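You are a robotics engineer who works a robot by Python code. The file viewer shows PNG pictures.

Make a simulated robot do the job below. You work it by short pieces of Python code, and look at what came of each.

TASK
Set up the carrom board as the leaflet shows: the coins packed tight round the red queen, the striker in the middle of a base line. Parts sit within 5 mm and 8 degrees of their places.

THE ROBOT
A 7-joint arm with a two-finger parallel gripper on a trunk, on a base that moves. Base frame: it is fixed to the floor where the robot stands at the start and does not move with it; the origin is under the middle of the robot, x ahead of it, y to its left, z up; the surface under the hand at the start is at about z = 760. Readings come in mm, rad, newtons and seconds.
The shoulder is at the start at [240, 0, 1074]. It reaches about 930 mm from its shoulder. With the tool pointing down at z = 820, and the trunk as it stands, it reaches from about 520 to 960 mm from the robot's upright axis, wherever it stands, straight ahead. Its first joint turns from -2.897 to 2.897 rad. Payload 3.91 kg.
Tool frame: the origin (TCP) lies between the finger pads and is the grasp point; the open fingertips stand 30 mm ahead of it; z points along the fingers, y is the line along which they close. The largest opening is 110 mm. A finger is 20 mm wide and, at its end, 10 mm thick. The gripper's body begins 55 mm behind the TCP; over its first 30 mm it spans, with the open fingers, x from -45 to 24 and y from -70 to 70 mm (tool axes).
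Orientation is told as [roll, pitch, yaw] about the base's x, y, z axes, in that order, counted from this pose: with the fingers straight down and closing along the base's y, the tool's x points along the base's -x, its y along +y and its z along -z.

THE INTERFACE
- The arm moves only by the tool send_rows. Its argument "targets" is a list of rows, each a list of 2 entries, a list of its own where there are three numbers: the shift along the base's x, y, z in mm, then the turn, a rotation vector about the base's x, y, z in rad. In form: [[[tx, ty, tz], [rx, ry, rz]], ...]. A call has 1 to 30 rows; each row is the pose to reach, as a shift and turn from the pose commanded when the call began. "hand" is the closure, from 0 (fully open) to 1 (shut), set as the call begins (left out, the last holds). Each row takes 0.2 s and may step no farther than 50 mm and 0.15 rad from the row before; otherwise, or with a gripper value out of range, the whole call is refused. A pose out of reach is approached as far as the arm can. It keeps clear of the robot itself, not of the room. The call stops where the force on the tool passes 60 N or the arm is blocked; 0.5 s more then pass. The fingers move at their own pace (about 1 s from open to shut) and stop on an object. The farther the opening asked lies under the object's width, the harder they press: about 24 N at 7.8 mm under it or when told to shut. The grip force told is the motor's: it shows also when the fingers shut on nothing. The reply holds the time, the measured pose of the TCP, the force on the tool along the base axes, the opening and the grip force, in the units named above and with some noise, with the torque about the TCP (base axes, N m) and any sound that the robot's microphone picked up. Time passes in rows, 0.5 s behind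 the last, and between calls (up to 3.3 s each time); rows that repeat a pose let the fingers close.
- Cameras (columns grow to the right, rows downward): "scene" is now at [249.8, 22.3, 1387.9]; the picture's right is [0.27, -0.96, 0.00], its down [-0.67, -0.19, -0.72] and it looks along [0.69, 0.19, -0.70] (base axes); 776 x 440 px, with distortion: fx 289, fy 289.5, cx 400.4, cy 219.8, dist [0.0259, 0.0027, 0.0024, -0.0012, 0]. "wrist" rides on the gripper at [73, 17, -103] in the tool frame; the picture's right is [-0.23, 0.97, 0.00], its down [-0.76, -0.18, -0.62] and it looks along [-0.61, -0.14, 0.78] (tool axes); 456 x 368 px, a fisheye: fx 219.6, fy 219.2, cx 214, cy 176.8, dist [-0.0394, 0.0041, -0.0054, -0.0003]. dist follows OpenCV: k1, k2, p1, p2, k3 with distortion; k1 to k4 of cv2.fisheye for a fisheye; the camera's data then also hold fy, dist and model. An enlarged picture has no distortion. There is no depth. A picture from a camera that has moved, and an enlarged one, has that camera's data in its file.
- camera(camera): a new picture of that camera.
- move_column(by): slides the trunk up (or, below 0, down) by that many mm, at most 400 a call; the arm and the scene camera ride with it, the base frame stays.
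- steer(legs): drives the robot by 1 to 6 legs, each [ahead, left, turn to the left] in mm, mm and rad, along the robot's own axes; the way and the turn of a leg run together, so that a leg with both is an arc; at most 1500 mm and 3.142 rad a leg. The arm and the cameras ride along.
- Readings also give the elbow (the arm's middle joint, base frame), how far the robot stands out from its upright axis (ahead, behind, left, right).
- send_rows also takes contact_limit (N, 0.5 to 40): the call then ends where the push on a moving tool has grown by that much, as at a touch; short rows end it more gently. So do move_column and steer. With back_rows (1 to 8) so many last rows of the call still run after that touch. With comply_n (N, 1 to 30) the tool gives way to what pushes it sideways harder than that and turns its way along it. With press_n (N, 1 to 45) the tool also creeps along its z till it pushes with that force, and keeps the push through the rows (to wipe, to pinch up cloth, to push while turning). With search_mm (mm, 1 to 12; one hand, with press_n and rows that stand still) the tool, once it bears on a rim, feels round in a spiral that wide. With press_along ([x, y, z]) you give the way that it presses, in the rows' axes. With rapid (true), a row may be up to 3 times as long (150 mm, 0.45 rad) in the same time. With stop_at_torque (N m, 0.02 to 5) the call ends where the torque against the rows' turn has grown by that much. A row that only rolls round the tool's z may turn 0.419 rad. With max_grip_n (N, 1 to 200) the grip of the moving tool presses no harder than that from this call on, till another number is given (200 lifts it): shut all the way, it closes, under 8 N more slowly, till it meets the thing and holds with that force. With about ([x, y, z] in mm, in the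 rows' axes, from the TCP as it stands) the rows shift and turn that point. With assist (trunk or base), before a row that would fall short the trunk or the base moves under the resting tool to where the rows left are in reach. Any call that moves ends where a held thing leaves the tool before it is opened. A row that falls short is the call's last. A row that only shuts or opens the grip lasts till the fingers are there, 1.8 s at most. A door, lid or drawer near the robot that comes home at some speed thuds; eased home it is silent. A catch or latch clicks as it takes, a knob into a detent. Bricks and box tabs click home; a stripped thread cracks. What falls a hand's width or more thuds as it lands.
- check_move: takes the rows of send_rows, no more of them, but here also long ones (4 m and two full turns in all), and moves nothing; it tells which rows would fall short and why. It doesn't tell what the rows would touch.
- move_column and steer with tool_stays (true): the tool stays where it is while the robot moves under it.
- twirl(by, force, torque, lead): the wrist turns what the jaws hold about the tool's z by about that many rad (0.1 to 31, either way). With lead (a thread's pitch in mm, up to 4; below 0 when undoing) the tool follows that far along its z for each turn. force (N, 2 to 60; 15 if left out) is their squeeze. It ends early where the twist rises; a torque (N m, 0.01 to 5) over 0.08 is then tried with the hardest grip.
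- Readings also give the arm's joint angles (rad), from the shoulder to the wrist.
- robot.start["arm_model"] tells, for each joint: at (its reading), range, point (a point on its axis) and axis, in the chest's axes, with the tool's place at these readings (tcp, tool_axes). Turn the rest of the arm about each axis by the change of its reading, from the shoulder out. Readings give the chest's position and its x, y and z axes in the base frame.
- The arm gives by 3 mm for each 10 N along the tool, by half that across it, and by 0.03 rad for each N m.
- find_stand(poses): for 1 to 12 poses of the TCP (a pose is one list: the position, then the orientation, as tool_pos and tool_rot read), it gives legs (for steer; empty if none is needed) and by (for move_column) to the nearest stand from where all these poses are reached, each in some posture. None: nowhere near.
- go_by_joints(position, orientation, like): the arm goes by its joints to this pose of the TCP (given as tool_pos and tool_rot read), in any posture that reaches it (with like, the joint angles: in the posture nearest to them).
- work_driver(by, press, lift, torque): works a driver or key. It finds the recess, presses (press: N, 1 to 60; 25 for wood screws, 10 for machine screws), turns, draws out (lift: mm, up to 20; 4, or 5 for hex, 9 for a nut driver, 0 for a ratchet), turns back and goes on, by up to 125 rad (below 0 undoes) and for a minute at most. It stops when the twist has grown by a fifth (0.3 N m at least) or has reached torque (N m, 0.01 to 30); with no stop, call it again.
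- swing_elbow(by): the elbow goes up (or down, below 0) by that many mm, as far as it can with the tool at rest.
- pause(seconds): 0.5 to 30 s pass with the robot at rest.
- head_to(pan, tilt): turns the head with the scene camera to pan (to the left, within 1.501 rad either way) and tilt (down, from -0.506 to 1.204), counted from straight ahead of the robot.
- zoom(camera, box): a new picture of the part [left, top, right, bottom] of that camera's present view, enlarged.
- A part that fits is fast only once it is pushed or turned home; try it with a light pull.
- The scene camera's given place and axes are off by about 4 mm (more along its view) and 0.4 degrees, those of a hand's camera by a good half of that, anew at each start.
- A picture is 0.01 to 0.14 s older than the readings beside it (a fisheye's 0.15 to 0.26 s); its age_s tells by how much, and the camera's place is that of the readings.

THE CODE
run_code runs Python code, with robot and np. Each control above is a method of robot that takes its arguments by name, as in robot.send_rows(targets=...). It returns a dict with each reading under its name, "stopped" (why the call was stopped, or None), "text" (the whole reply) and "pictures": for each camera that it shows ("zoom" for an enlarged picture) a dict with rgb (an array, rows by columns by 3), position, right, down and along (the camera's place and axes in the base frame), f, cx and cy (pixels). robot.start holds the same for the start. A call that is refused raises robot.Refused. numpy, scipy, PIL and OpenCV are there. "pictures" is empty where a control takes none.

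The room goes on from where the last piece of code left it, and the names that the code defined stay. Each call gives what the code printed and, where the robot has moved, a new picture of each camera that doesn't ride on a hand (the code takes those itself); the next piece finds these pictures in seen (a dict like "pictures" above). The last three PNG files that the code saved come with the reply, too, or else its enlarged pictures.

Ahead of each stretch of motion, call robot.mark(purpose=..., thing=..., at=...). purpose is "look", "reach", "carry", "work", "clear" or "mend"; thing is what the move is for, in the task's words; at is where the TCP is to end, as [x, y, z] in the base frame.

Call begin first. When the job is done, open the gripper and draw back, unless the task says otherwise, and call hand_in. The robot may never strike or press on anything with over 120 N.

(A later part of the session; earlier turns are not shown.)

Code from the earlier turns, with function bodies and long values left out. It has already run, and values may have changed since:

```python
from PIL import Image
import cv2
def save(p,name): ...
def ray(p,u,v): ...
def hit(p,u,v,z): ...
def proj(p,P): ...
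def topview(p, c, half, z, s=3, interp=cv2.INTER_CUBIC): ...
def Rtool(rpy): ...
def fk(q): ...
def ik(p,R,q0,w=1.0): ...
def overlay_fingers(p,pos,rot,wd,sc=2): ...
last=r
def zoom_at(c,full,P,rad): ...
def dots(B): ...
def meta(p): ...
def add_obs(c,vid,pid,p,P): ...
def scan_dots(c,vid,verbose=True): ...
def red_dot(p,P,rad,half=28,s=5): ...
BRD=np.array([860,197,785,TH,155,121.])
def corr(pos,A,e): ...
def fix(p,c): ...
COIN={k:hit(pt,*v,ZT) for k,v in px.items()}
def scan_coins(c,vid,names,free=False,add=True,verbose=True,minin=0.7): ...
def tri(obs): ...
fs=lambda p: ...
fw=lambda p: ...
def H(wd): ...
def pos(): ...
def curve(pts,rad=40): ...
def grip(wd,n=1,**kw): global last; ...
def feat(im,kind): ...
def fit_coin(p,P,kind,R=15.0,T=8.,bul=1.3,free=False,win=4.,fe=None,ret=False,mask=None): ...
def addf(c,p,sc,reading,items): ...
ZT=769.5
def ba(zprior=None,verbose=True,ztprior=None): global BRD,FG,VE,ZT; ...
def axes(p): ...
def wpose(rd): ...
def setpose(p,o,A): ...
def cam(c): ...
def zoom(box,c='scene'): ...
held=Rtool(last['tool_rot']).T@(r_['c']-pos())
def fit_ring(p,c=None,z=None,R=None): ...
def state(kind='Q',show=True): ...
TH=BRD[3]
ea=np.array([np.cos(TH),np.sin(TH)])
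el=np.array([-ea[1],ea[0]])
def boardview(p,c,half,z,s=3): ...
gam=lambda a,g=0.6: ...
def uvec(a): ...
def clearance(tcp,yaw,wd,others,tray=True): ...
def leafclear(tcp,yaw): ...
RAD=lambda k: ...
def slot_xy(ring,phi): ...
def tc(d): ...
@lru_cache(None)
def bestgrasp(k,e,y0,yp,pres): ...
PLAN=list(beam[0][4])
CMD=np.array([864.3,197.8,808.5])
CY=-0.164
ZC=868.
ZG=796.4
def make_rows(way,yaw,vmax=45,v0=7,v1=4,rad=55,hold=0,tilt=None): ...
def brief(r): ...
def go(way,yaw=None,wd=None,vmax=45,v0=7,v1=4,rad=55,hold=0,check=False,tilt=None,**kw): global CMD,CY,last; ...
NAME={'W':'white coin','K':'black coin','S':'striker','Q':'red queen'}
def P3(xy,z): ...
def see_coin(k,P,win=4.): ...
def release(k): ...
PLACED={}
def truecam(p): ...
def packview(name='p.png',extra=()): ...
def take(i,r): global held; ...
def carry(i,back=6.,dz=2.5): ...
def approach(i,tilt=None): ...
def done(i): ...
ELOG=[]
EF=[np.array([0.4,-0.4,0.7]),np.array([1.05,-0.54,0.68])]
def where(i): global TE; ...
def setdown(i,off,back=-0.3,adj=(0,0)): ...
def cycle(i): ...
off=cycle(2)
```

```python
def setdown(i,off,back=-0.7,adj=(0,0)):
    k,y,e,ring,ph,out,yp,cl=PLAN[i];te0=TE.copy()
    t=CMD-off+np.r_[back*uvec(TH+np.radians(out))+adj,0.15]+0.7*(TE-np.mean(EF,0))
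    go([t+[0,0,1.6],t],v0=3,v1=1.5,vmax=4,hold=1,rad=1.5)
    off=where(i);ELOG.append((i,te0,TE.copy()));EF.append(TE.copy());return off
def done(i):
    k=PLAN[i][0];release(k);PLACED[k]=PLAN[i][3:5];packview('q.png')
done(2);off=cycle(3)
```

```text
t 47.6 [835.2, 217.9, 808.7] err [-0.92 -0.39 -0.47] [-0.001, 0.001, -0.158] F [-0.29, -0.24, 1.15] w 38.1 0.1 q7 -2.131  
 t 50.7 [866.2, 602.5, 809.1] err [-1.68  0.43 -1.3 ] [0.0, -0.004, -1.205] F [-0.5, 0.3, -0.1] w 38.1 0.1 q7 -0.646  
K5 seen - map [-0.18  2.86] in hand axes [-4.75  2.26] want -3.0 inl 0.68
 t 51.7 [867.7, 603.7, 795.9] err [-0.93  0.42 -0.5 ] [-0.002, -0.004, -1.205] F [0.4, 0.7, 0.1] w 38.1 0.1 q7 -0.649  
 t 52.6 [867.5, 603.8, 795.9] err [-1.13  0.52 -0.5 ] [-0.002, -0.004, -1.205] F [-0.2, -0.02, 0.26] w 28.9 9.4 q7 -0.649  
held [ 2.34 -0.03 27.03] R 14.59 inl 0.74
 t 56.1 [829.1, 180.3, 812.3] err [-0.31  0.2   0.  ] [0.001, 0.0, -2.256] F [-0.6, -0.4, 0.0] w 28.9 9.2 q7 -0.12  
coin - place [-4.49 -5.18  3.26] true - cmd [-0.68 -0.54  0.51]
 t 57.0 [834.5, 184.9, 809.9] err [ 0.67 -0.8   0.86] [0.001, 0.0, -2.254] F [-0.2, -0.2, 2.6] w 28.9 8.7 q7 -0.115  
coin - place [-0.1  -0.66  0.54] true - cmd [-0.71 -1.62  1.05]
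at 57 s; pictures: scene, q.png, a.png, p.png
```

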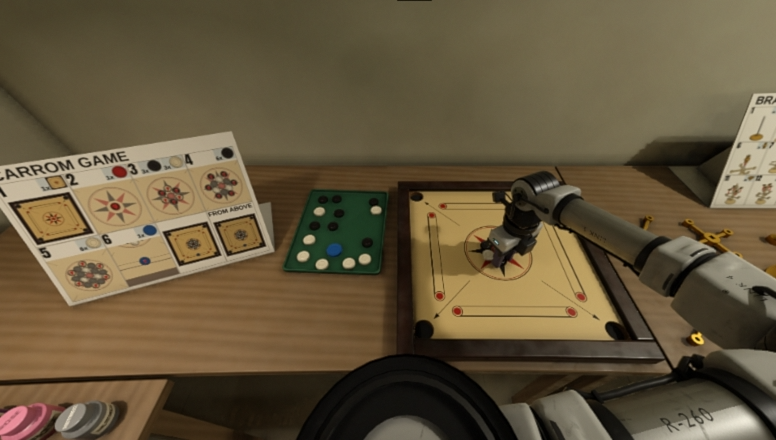

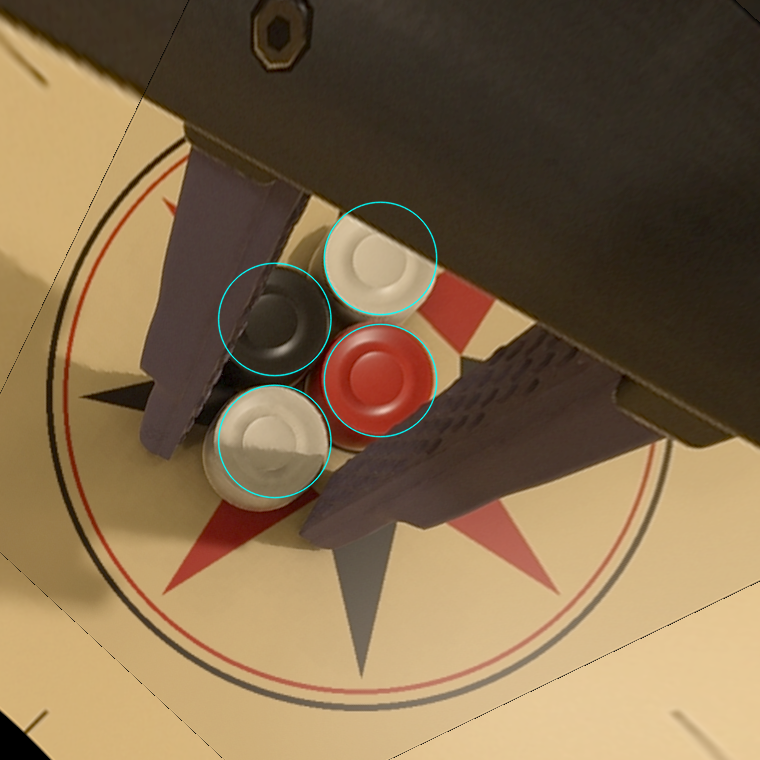

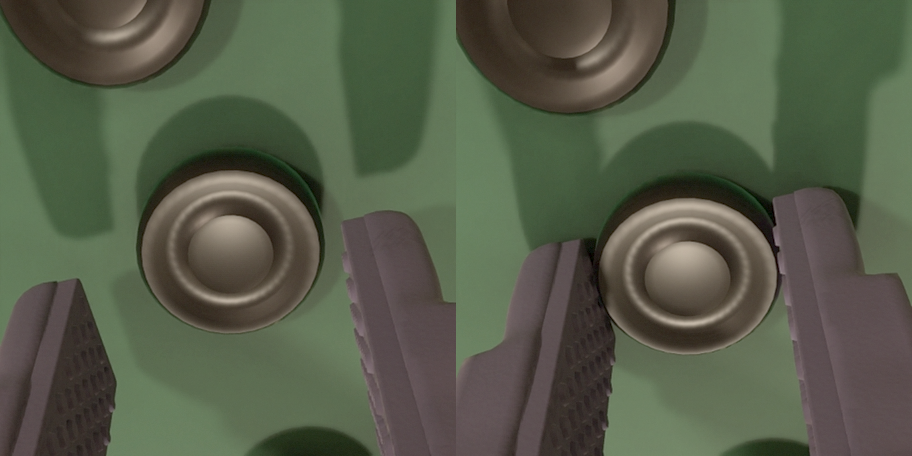

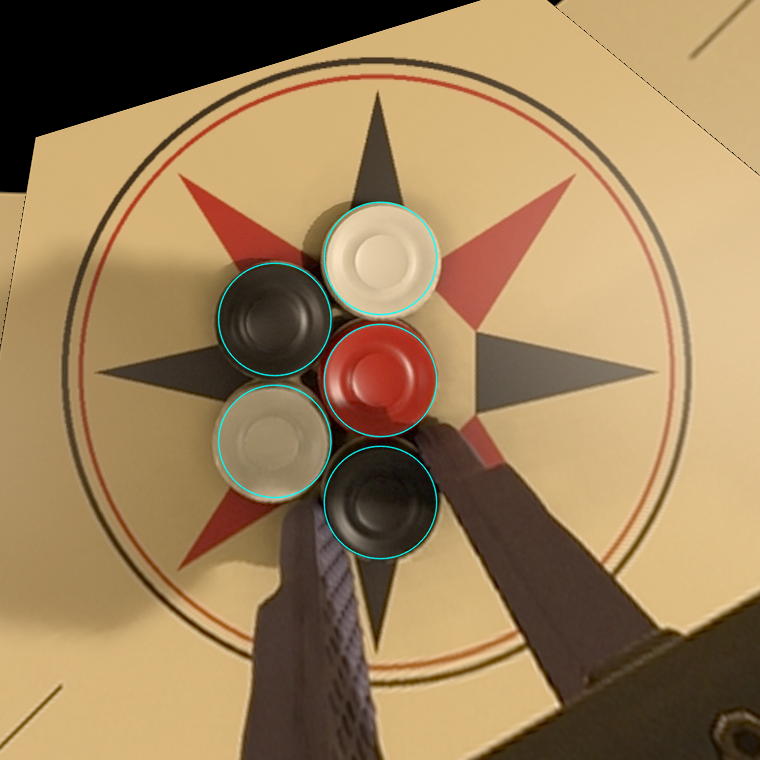

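```python
def take(i,r):
    global held
    k,y,e,ring,ph,out,yp,cl=PLAN[i];yaw=CY
    err=r['c'][:2]-pos()[:2]-(e-1.0)*uvec(yaw) if r and r['inl']>0.3 else np.zeros(2)
    assert np.linalg.norm(err)<5,err
    go([P3(CMD[:2]+0.5*err,ZG)],v0=6,v1=5,vmax=6,contact_limit=6)
    grip(2*RAD(k)-4.7)
    r,z=see_coin(k,P3(pos()[:2]+e*uvec(yaw),ZT),3.)
    held=Rtool(last['tool_rot']).T@(r['c']-pos());print('held',held,'R %.2f inl %.2f'%(r['R'],r['inl']))
    assert abs(last['grip_width']-(2*RAD(k)-1))<1.5 and last['finger_force']>5
    return z
done(3);off=cycle(4)
```

```text
t 57.9 [832.4, 184.6, 808.2] err [-1.43 -1.1  -0.84] [-0.001, 0.0, -2.254] F [-0.34, -0.36, 1.5] w 38.0 0.0 q7 -0.115  
 t 61.7 [827.4, 694.8, 808.1] err [-0.9  -0.46 -2.3 ] [-0.003, 0.0, -1.907] F [0.0, 1.0, 0.7] w 38.0 0.1 q7 0.145  
W2 seen - map [-0.82 -0.24] in hand axes [-3.23  0.  ] want -3.0 inl 0.54
 t 62.7 [827.3, 692.9, 795.0] err [-0.87 -1.99 -1.4 ] [-0.003, 0.0, -1.907] F [-0.5, -0.7, -0.6] w 38.0 0.1 q7 0.147  
 t 63.7 [827.2, 692.8, 795.1] err [-0.97 -2.09 -1.3 ] [-0.003, 0.0, -1.907] F [0.02, 0.01, -0.12] w 29.2 9.4 q7 0.147  
held [ 6.48  0.18 26.24] R 15.27 inl 0.69
 t 67.8 [862.9, 154.7, 810.4] err [ 0.24 -0.81 -1.9 ] [-0.003, 0.002, -1.209] F [-0.2, 0.8, -0.3] w 29.2 9.3 q7 -1.278  
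coin - place [ 2.23 -6.99  2.55] true - cmd [ 0.05 -1.45 -1.  ]
 t 68.7 [860.7, 162.6, 808.4] err [ 0.41  0.03 -0.24] [-0.003, 0.002, -1.209] F [-0.1, 0.3, 0.4] w 29.2 8.7 q7 -1.255  
coin - place [0.36 0.15 1.01] true - cmd [ 0.55 -1.37  1.11]
at 69 s; pictures: scene, q.png, a.png, p.png
```

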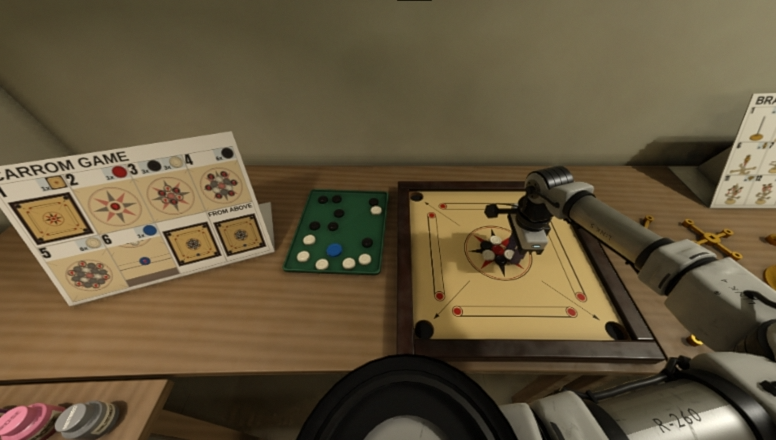

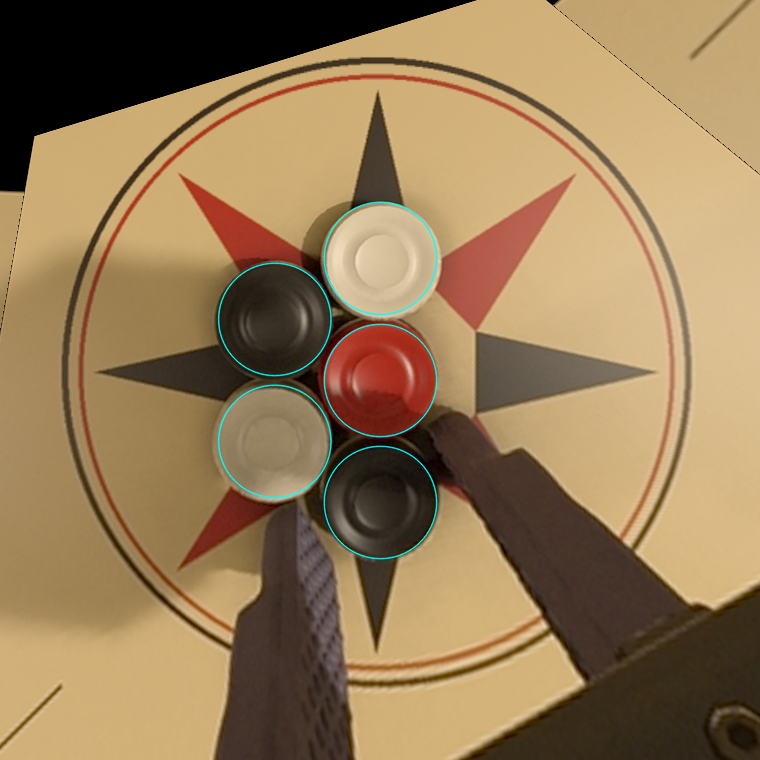

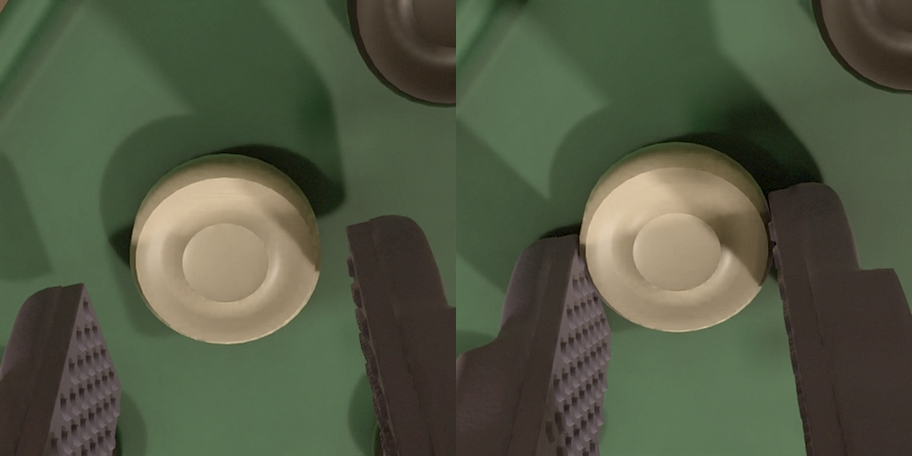

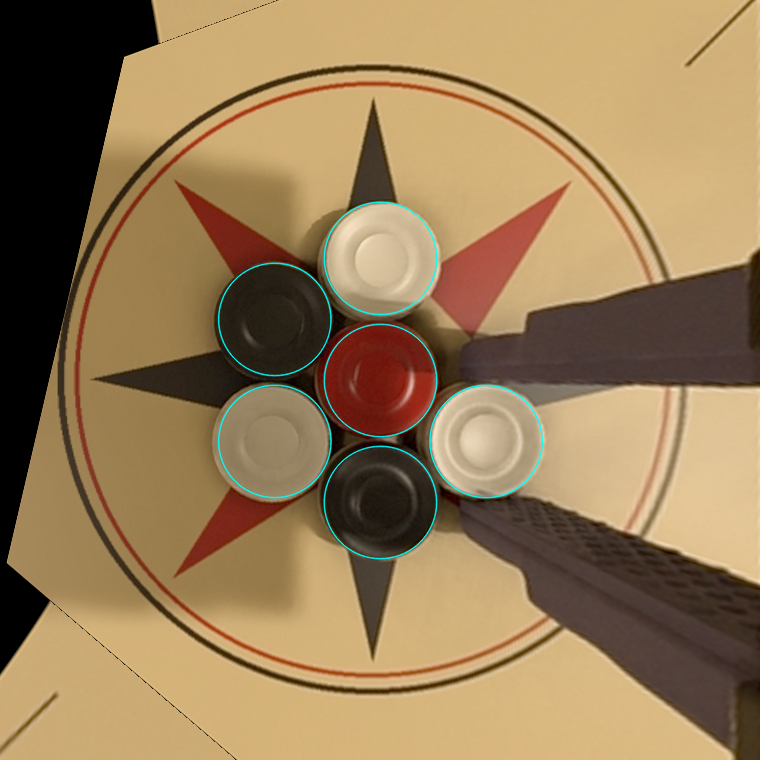

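```python
PLAN=[(k,y,e*2.5/3,*rest) for k,y,e,*rest in PLAN]
def take(i,r):
    global held
    k,y,e,ring,ph,out,yp,cl=PLAN[i];yaw=CY
    err=r['c'][:2]-pos()[:2]-(e-0.5)*uvec(yaw) if r and r['inl']>0.3 else np.zeros(2)
    assert np.linalg.norm(err)<5,err
    go([P3(CMD[:2]+0.5*err,ZG)],v0=6,v1=5,vmax=6,contact_limit=6)
    grip(2*RAD(k)-4.7)
    r,z=see_coin(k,P3(pos()[:2]+e*uvec(yaw),pos()[2]-27.2),4.)
    held=Rtool(last['tool_rot']).T@(r['c']-pos());print('held',held,'R %.2f inl %.2f'%(r['R'],r['inl']))
    assert abs(last['grip_width']-(2*RAD(k)-1))<1.5 and last['finger_force']>5 and abs(held[0])<7.5
    return z
def bring(i):
    k,y,e,ring,ph,out,yp,cl=PLAN[i]
    r,za=approach(i);zb=take(i,r)
    Image.fromarray(gam(np.hstack([za['rgb'],zb['rgb']]))).save('a.png')
    ein=held[0]*np.cos(np.radians(yp-out));back=10-ein+4.5
    off=carry(i,back=max(back,8),dz=-0.5);packview(extra=[PLAN[i][3:5]]);return off
done(4);off=bring(5)
```

```text
t 69.5 [860.7, 162.6, 808.4] err [ 0.41  0.03 -0.24] [-0.003, 0.002, -1.209] F [0.22, -0.12, -0.04] w 38.2 0.0 q7 -1.257  
 t 73.1 [845.3, 639.5, 811.4] err [-0.31 -0.98  1.  ] [0.0, -0.005, -0.858] F [-0.4, -0.4, 0.1] w 38.2 0.0 q7 -0.932  
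K4 seen - map [-0.33  0.69] in hand axes [-3.78  1.07] want -2.5 inl 0.93
 t 74.0 [843.9, 641.2, 796.9] err [-1.87  0.07  0.5 ] [0.0, -0.004, -0.858] F [0.3, 0.2, -0.2] w 38.2 0.0 q7 -0.93  
 t 74.8 [844.4, 641.3, 797.1] err [-1.37  0.17  0.7 ] [0.0, -0.004, -0.858] F [-0.1, -0.01, -0.21] w 28.9 9.7 q7 -0.932  
held [ 2.12 -0.01 27.19] R 14.90 inl 0.66
 t 78.3 [896.5, 168.1, 810.5] err [-1.52 -0.62  1.2 ] [0.003, 0.001, -0.689] F [-0.5, 0.3, 5.1] w 28.9 9.7 q7 -1.82  
coin - place [ 9.02 -9.04  1.2 ] true - cmd [-0.58 -1.25  1.61]
at 78 s; pictures: scene, q.png, a.png, p.png
```

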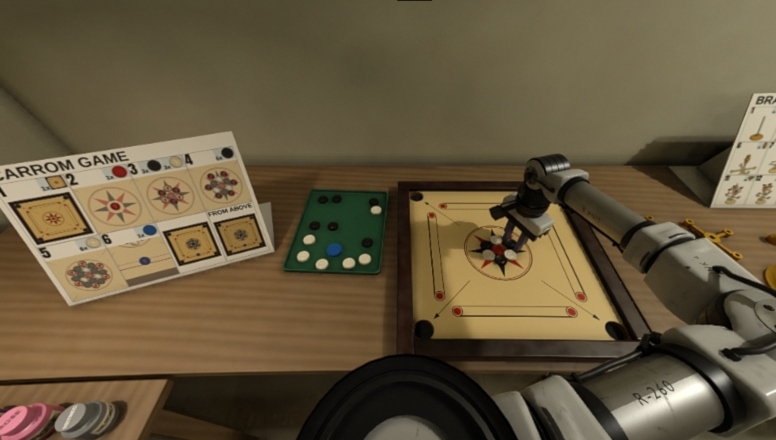

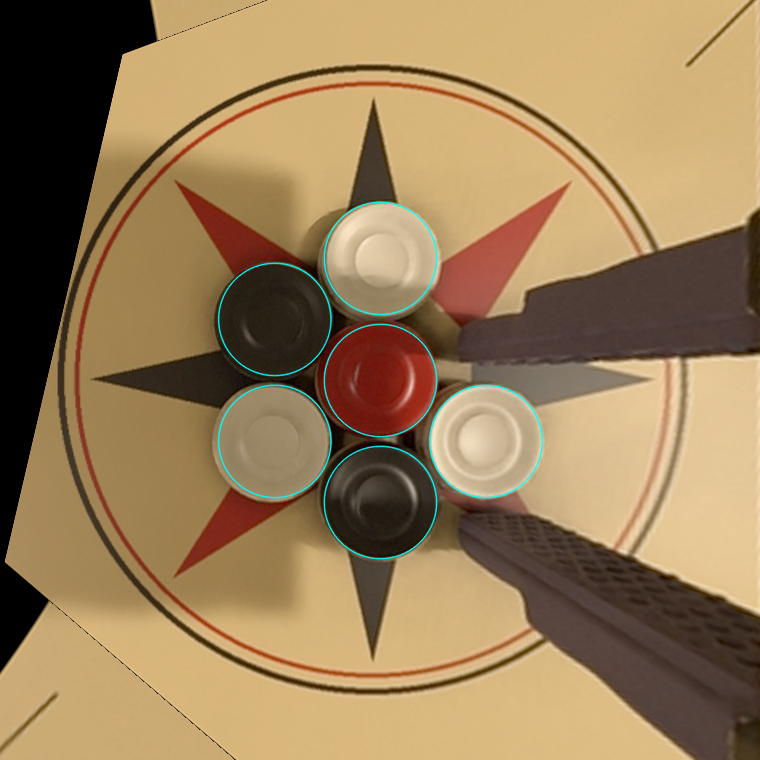

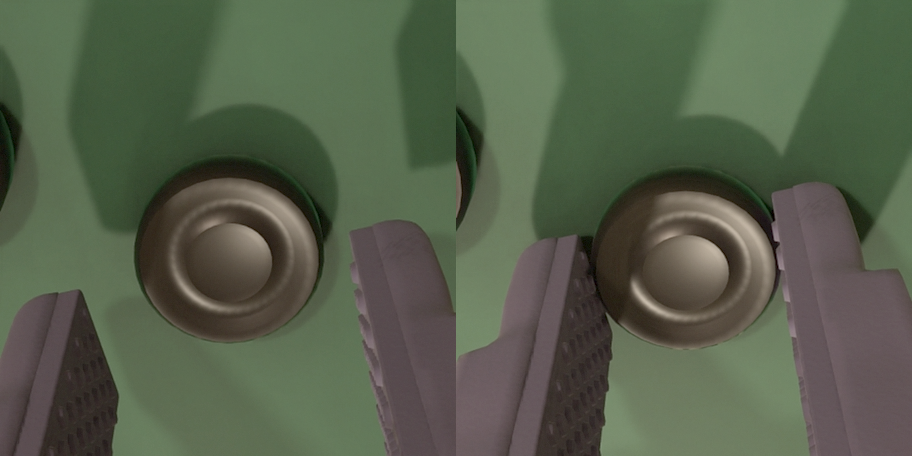

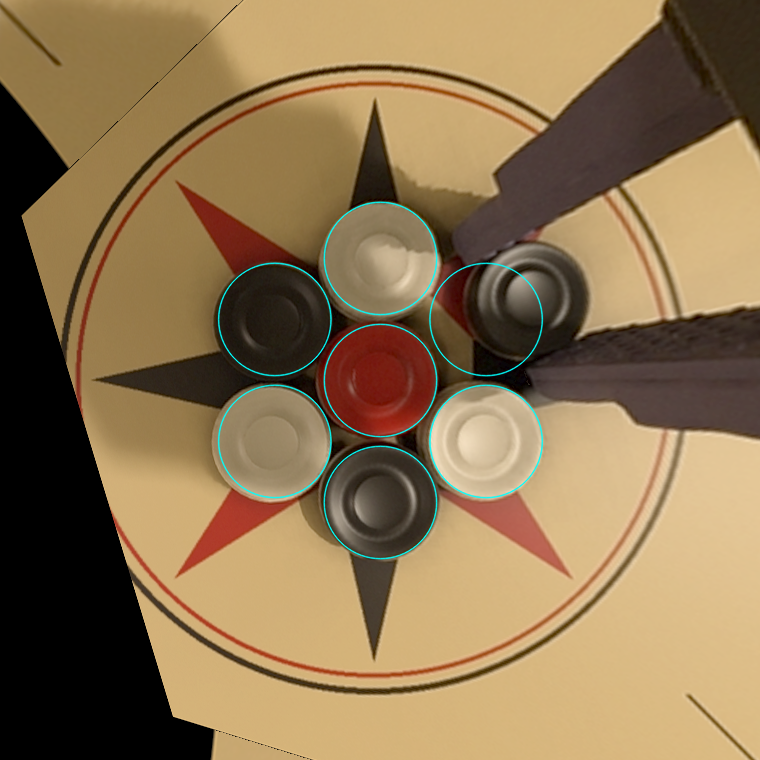

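```python
ZS=810.0;GP=14.;DP=10+np.sqrt(15.1**2-(GP/2)**2)
def behind(i,off):
    k,y,e,ring,ph,out,yp,cl=PLAN[i];u=uvec(TH+np.radians(out));tgt=slot_xy(ring,ph)
    release(k)
    t=tgt+u*(off[:2]@u+28.5)-np.mean(EF,0)[:2]
    robot.mark(purpose='reach',thing=NAME[k[0]],at=P3(t,ZS).tolist())
    go([P3(CMD[:2]+5*u,ZS),P3(t,ZS)],v0=10,v1=8,vmax=16)
    grip(GP)
    return pushstate(i)
def pushstate(i):
    global TE
    k,y,e,ring,ph,out,yp,cl=PLAN[i];u=uvec(TH+np.radians(out));v=uvec(TH+np.radians(out+90));tgt=slot_xy(ring,ph)
    d=state(show=False);TE=pos()+d-CMD;o=(pos()+d)[:2]-DP*u-tgt
    print('to push %.2f sideways %.2f'%(o@u,o@v),'true - cmd',TE);return o
def push(i,o,short=0.):
    k,y,e,ring,ph,out,yp,cl=PLAN[i];u=uvec(TH+np.radians(out));v=uvec(TH+np.radians(out+90))
    t=CMD[:2]-(o@u-short)*u-0.7*(o@v)*v
    robot.mark(purpose='work',thing=NAME[k[0]],at=P3(t,ZS).tolist())
    go([P3(t,ZS)],v0=4,v1=1.5,vmax=4.5,hold=1,contact_limit=6)
    o=pushstate(i);packview(extra=[PLAN[i][3:5]]);return o
o=behind(5,off);packview('q.png',extra=[PLAN[5][3:5]])
o=push(5,o,short=0.0)
```

```text
t 79.5 [896.6, 168.1, 810.5] err [-1.42 -0.62  1.2 ] [0.003, 0.003, -0.689] F [-0.24, 0.09, 0.33] w 37.9 0.1 q7 -1.82  
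 t 80.4 [919.4, 152.5, 809.0] err [ 0.75 -0.02 -1.  ] [0.002, 0.004, -0.687] F [0.8, 0.0, -0.4] w 37.9 0.1 q7 -1.895  
 t 81.1 [919.4, 152.5, 808.9] err [ 0.75 -0.02 -1.1 ] [0.002, 0.004, -0.687] F [0.06, 0.17, 0.14] w 14.1 0.1 q7 -1.895  
to push 18.74 sideways 1.28 true - cmd [ 1.52 -0.33 -0.01]
 t 82.5 [903.8, 164.8, 809.6] err [ 0.19  1.09 -0.4 ] [0.002, 0.002, -0.687] F [-0.2, 0.3, -0.4] w 14.1 0.0 q7 -1.843  
to push 0.36 sideways 0.15 true - cmd [ 1.65 -0.74 -0.38]
at 83 s; pictures: scene, q.png, p.png
```

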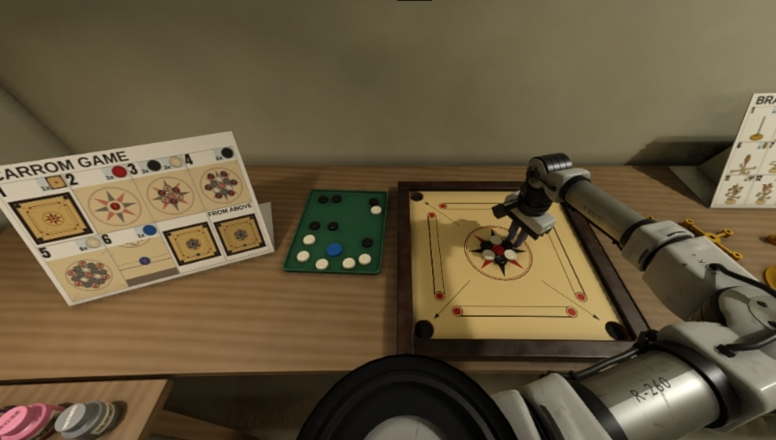

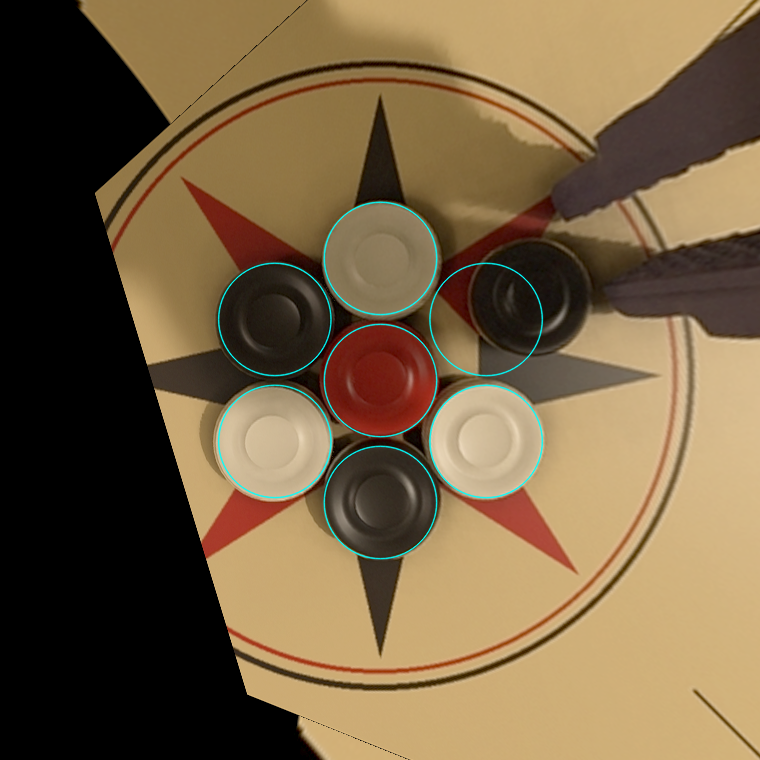

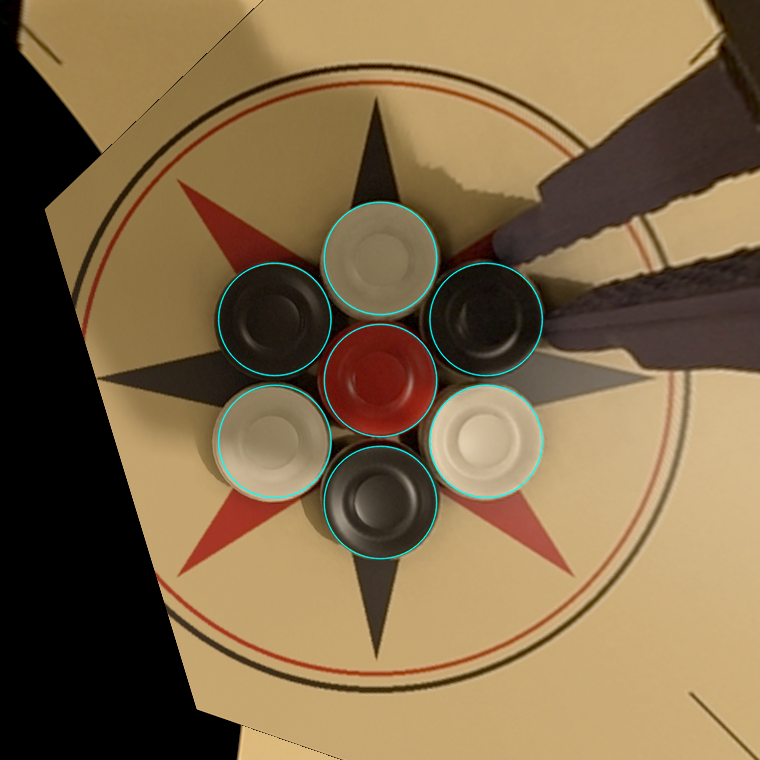

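```python
AWAY=None
def approach(i,tilt=None):
    global AWAY
    k,y,e,ring,ph,out,yp,cl=PLAN[i];yaw=TH+np.radians(y);t=COIN[k][:2]-e*uvec(yaw)+[0.4,0.6]
    robot.mark(purpose='reach',thing=NAME[k[0]],at=P3(t,ZG).tolist())
    way=[P3(CMD,ZC)] if AWAY is None else [P3(CMD[:2]+5*AWAY,CMD[2]+5),P3(CMD[:2]+5*AWAY,ZC)]
    go(way+[P3(t,ZC),P3(t,ZG+14)],yaw,wd=2*RAD(k)+7.8,check=True,v1=2.5,tilt=tilt);AWAY=None
    r,z=see_coin(k,COIN[k]);rel=r['c'][:2]-pos()[:2]
    print(k,'seen - map',r['c'][:2]-COIN[k][:2],'in hand axes',np.array([rel@uvec(yaw),rel@uvec(yaw+np.pi/2)]),'want',e,'inl %.2f'%r['inl'])
    return r,z
def pushed(i):
    global AWAY
    PLACED[PLAN[i][0]]=PLAN[i][3:5];AWAY=uvec(TH+np.radians(PLAN[i][5]))
pushed(5);off=cycle(6)
```

```text
t 86.1 [795.3, 631.7, 808.6] err [-0.95 -0.94 -1.8 ] [-0.001, 0.003, -0.948] F [-0.4, 0.0, -0.4] w 37.8 0.1 q7 -0.698  
K7 seen - map [-0.5   2.05] in hand axes [-4.42  1.43] want -2.5 inl 0.88
 t 87.1 [794.3, 632.8, 794.2] err [-2.11 -0.83 -2.2 ] [-0.001, 0.001, -0.948] F [0.0, 0.1, -0.2] w 37.8 0.0 q7 -0.695  
 t 88.0 [794.3, 632.7, 794.1] err [-2.11 -0.93 -2.3 ] [0.001, 0.001, -0.948] F [0.09, 0.24, -0.18] w 28.7 9.4 q7 -0.695  
held [ 2.15 -0.23 27.2 ] R 15.06 inl 0.63
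 t 91.9 [883.0, 141.2, 813.2] err [-1.71  0.99  0.9 ] [0.0, 0.005, -1.208] F [-1.1, -0.4, -0.2] w 28.7 9.6 q7 -1.344  
coin - place [ 1.55 -6.11  2.97] true - cmd [-0.29 -0.54  0.38]
 t 92.8 [882.3, 146.0, 810.9] err [-0.4  -1.11  1.74] [0.0, 0.005, -1.208] F [-0.2, -0.6, 0.2] w 28.7 9.4 q7 -1.326  
coin - place [-0.31 -0.39  0.72] true - cmd [-0.14 -1.73  1.28]
at 93 s; pictures: scene, a.png, p.png
```

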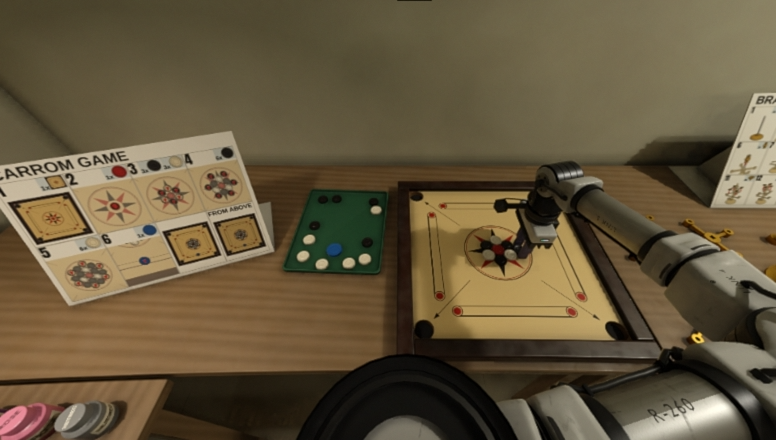

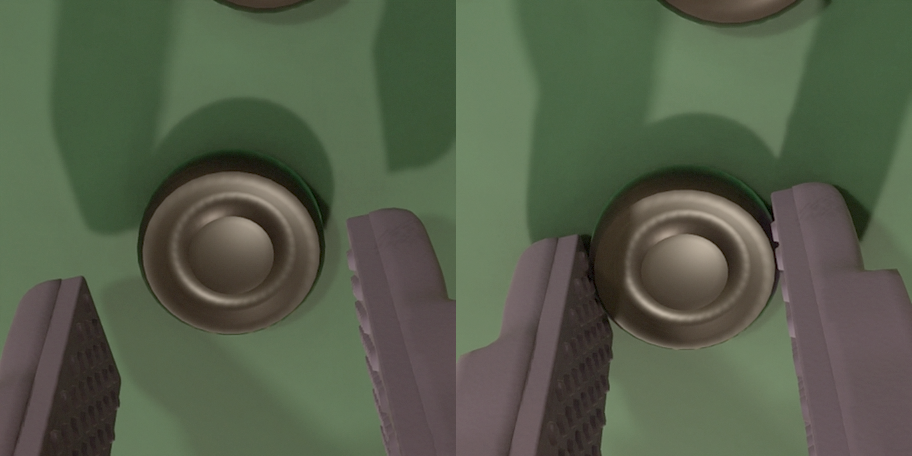

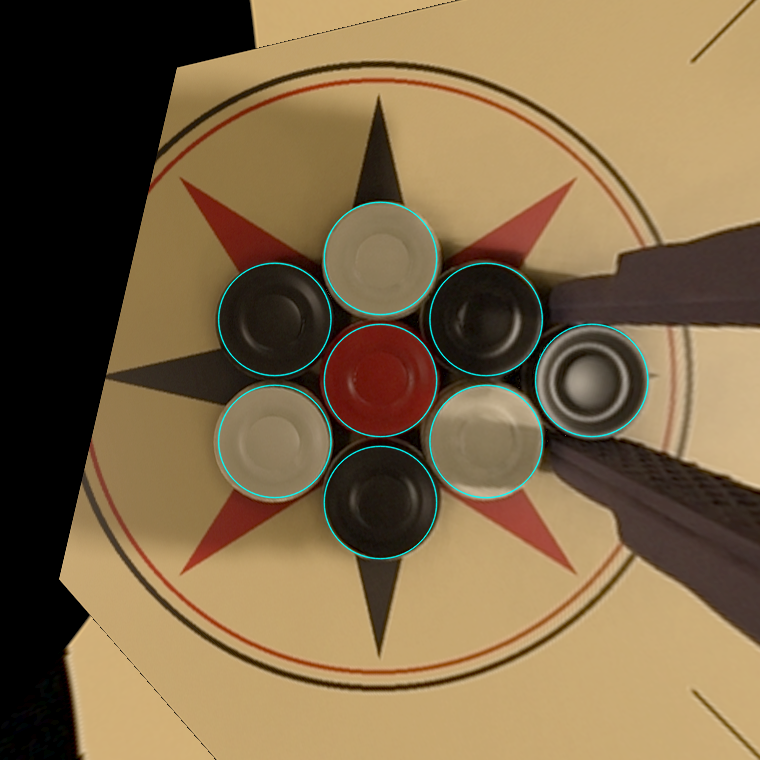

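```python
done(6);r,za=approach(7)
save(zoom([200,100,400,280]),'b.png');save(za,'a.png')
```

```text
t 93.6 [882.2, 146.1, 810.9] err [-0.5  -1.01  1.74] [0.0, 0.005, -1.208] F [-0.02, -0.17, 0.33] w 37.5 0.1 q7 -1.326  
 t 97.6 [780.5, 685.8, 809.8] err [ 0.64  0.42 -0.6 ] [0.0, -0.001, -1.815] F [-0.3, 0.3, -0.1] w 37.5 0.0 q7 0.201  
K6 seen - map [0.63 1.42] in hand axes [ 2.21 -0.5 ] want 2.5 inl 0.88
at 98 s; pictures: scene, q.png, b.png, a.png
```

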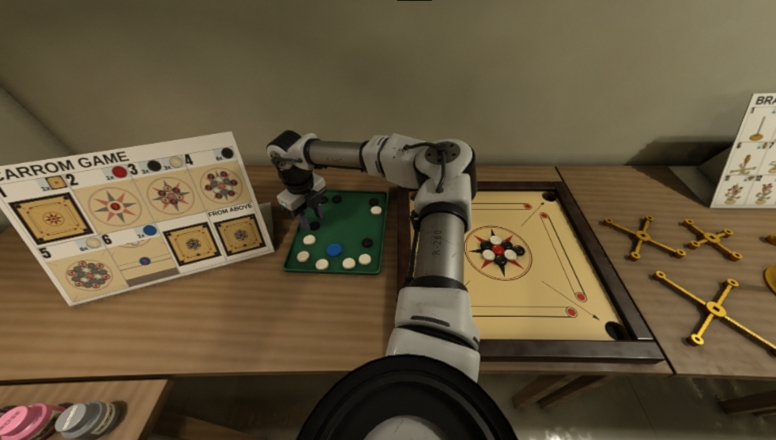

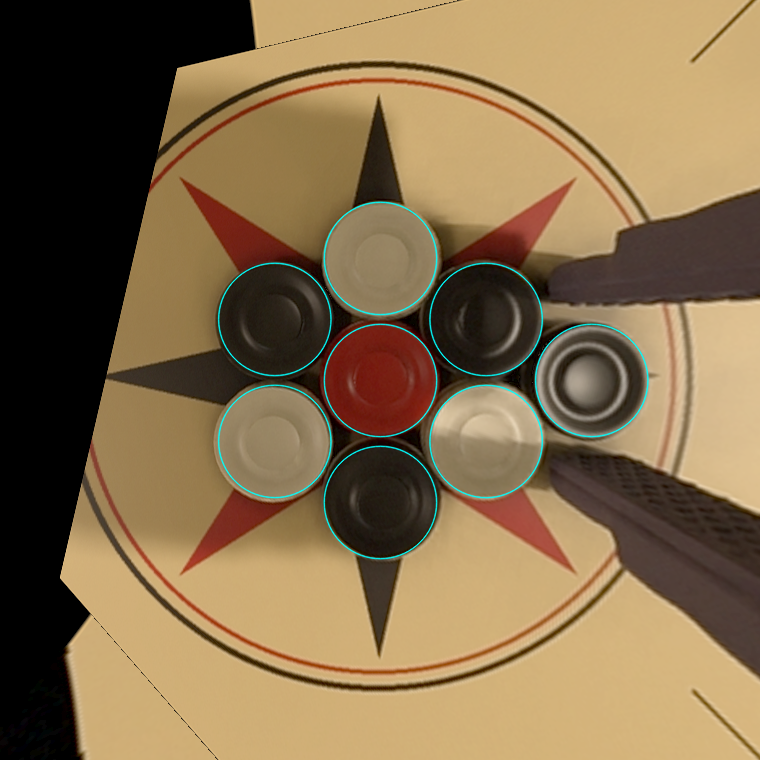

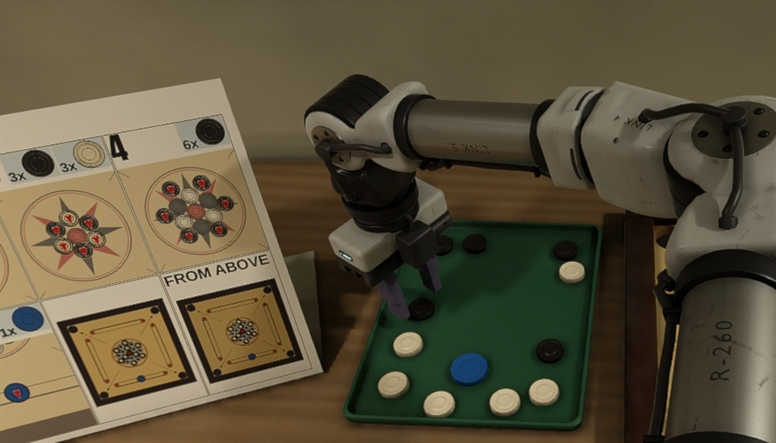

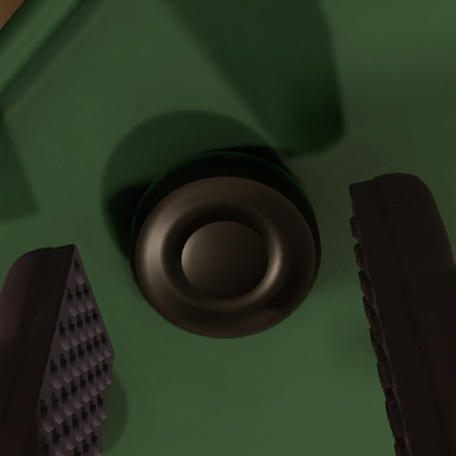

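```python
zb=take(7,r)
off=carry(7);assert last['finger_force']>5 and off[2]>0.8
off=setdown(7,off);_=packview(extra=[PLAN[7][3:5]])
```

```text
t 98.6 [779.4, 687.2, 796.3] err [-0.19  1.86 -0.1 ] [0.0, -0.003, -1.815] F [0.2, -0.3, 0.0] w 37.5 0.0 q7 0.204  
 t 99.6 [779.4, 687.1, 796.4] err [-0.19  1.76  0.  ] [0.001, -0.002, -1.819] F [0.24, 0.07, 0.11] w 28.9 9.3 q7 0.208  
held [-1.66 -0.05 27.2 ] R 14.86 inl 0.73
 t 103.2 [900.6, 243.6, 812.9] err [-1.04 -0.42  0.6 ] [-0.002, 0.0, -2.254] F [0.0, -0.4, 0.1] w 28.8 9.6 q7 -0.106  
coin - place [3.24 2.18 4.18] true - cmd [-0.49 -2.52  1.6 ]
 t 104.0 [896.9, 239.2, 809.8] err [-0.72 -0.96  1.04] [-0.002, 0.001, -2.253] F [-0.6, 1.6, 2.9] w 28.8 9.3 q7 -0.106  
coin - place [-0.09 -0.57  0.75] true - cmd [ 0.18 -1.43  1.72]
at 104 s; pictures: scene, p.png
```

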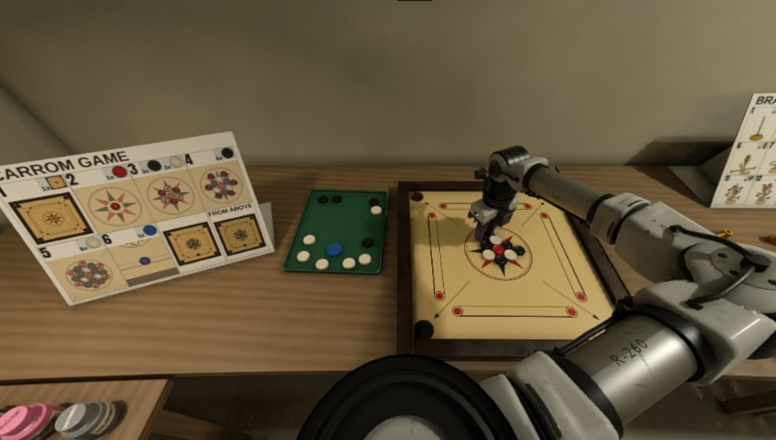

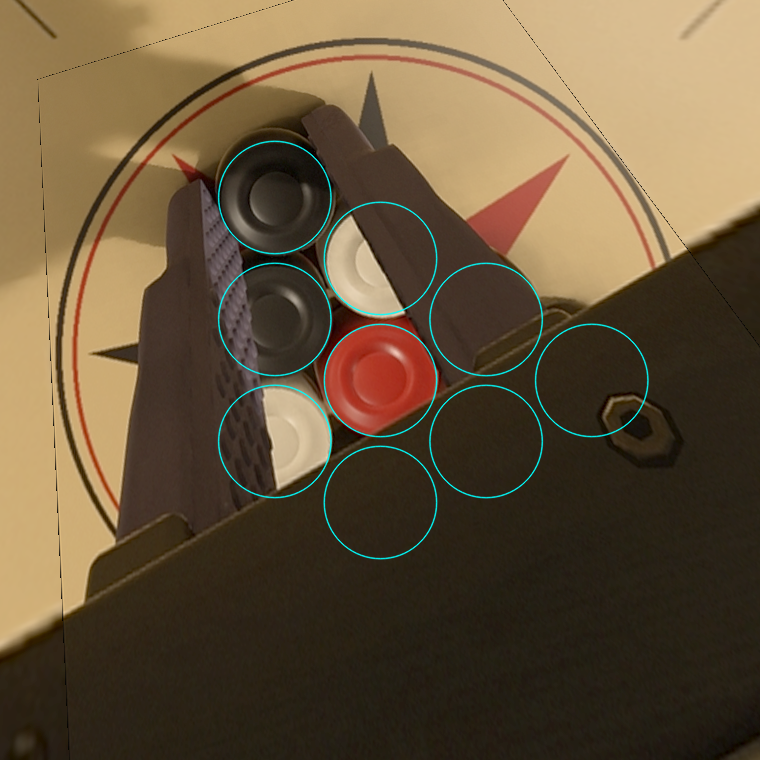

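```python
def footprint(k,name='b.png'):
    z=fw(zoom_at('wrist',fw(cam('wrist')),COIN[k],55));c=pos()[:2]
    im=gam(boardview(z,c,60,ZT+4,5),0.55);u=uvec(CY);v=uvec(CY+np.pi/2);w=last['grip_width']/2
    for s in(-1,1):
        q=np.array([a*u+s*b*v for a,b in((-10,w),(10,w),(10,w+10),(-10,w+10))])
        cv2.polylines(im,[np.stack([(60-q@el)*5,(60-q@ea)*5],-1).astype(np.int32)],True,(255,255,0),1)
    Image.fromarray(im).save(name)
done(7);r,za=approach(8);footprint('K1')
```

```text
t 105.0 [897.3, 238.5, 808.2] err [-0.32 -1.66 -0.56] [-0.002, 0.001, -2.253] F [-0.21, 0.72, 1.36] w 37.8 0.0 q7 -0.108  
 t 108.6 [874.6, 714.2, 809.9] err [ 0.6  -1.27 -0.5 ] [-0.001, 0.002, 2.718] F [0.0, 0.6, -0.2] w 37.8 0.1 q7 1.621  
K1 seen - map [ 1.22 -0.16] in hand axes [-2.49 -0.56] want -2.5 inl 0.67
at 109 s; pictures: scene, q.png, b.png
```

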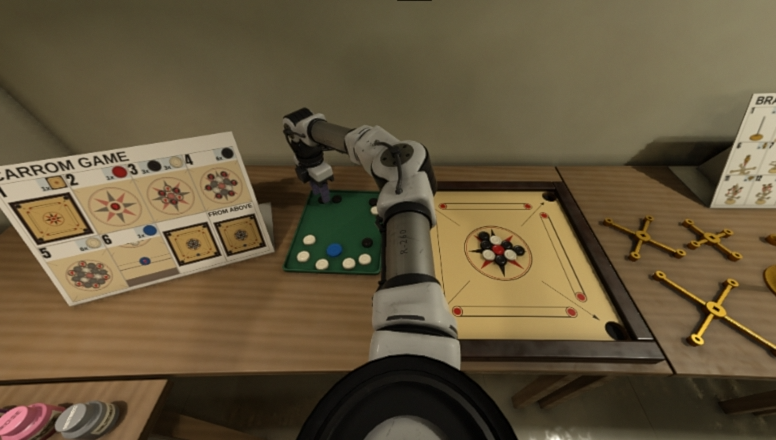

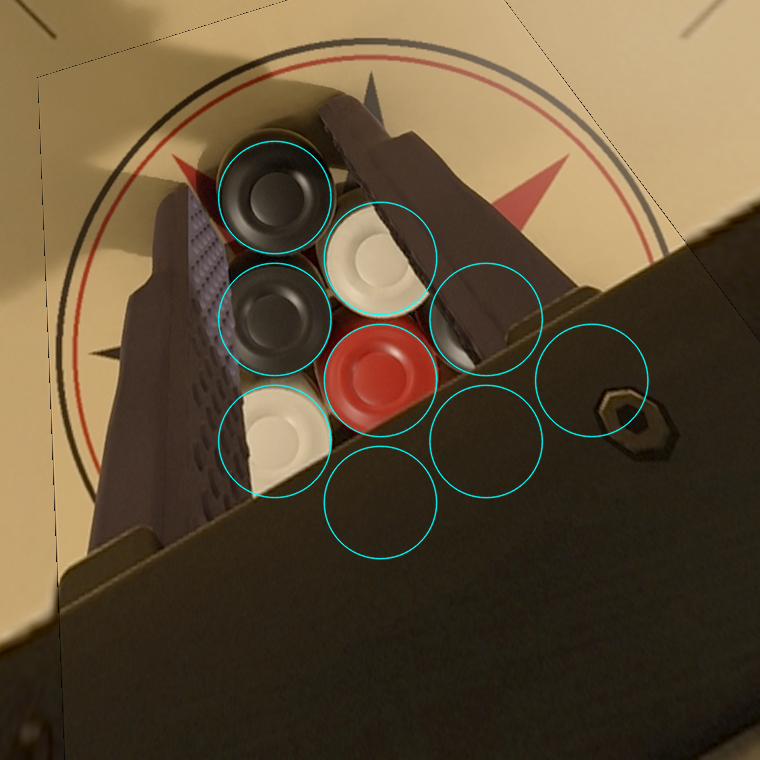

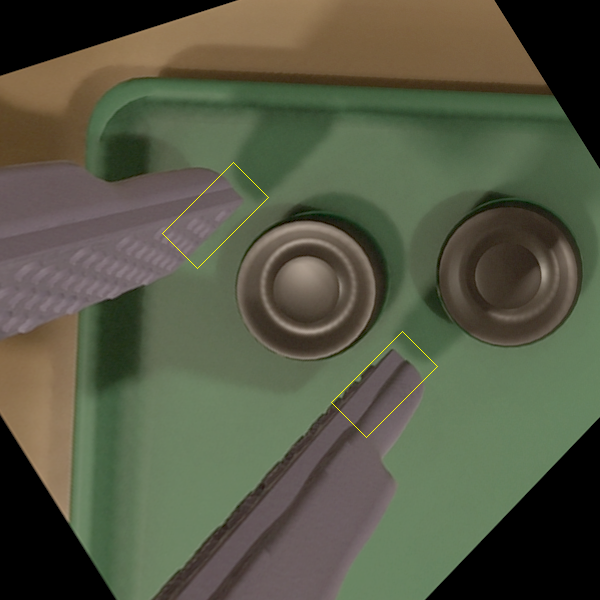

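```python
def finish(i,r):
    take(i,r)
    off=carry(i);assert last['finger_force']>5 and off[2]>0.8
    off=setdown(i,off);packview(extra=[PLAN[i][3:5]]);return off
save(zoom([458,222,540,285]),'a.png')
off=finish(8,r)
```

```text
t 109.6 [874.4, 715.4, 795.8] err [ 0.52 -0.43 -0.6 ] [-0.001, 0.004, 2.718] F [-0.7, -0.9, -0.4] w 37.8 0.2 q7 1.623  
 t 110.4 [874.5, 715.3, 795.9] err [ 0.62 -0.53 -0.5 ] [-0.002, 0.004, 2.718] F [0.02, -0.06, 0.31] w 28.8 8.9 q7 1.623  
held [ 3.26  0.07 27.21] R 14.55 inl 0.68
 t 114.4 [824.5, 147.8, 812.6] err [ 0.65 -1.5   0.3 ] [-0.002, -0.001, -2.252] F [-0.6, 0.0, -0.1] w 29.1 8.9 q7 -0.201  
coin - place [-3.75 -6.71  3.14] true - cmd [ 0.08 -2.05  0.57]
 t 115.5 [827.4, 154.7, 809.3] err [-0.69 -1.08  0.29] [-0.002, -0.001, -2.252] F [1.1, 0.3, 2.2] w 29.1 9.3 q7 -0.187  
coin - place [0.05 0.41 0.38] true - cmd [-0.37 -1.41  1.1 ]
at 116 s; pictures: scene, a.png, p.png
```

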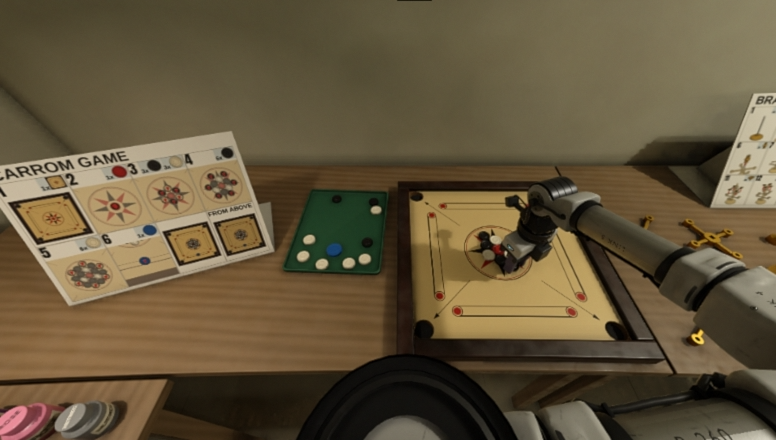

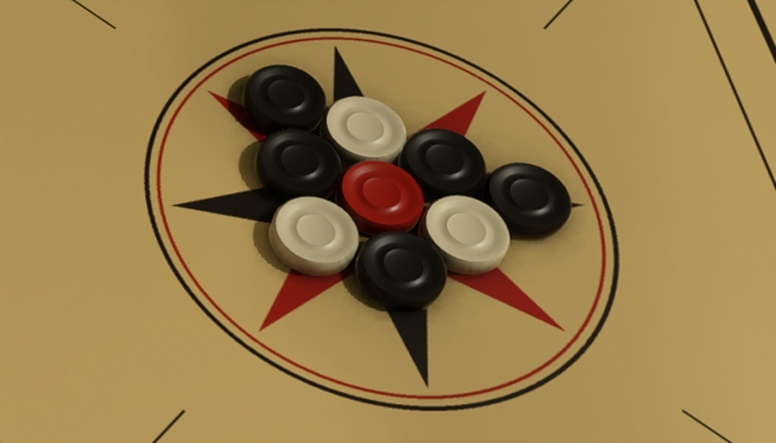

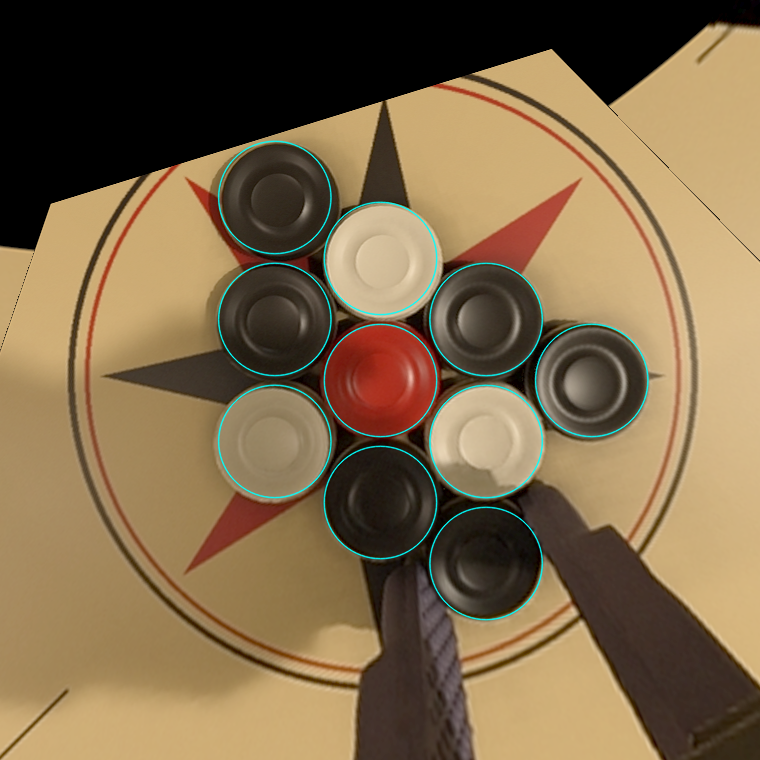

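```python
done(8);r,za=approach(9);footprint('K3')
```

```text
t 116.3 [826.8, 154.7, 808.2] err [-1.29 -1.08 -0.81] [-0.002, 0.001, -2.255] F [0.24, 0.2, 1.4] w 38.0 0.0 q7 -0.182  
 t 119.7 [923.3, 571.5, 809.2] err [-0.2   0.84 -1.2 ] [-0.002, 0.001, -2.255] F [-0.2, 0.2, 0.3] w 38.0 0.1 q7 0.22  
K3 seen - map [0.51 1.52] in hand axes [2.24 0.2 ] want 2.5 inl 0.93
at 120 s; pictures: scene, q.png, b.png
```

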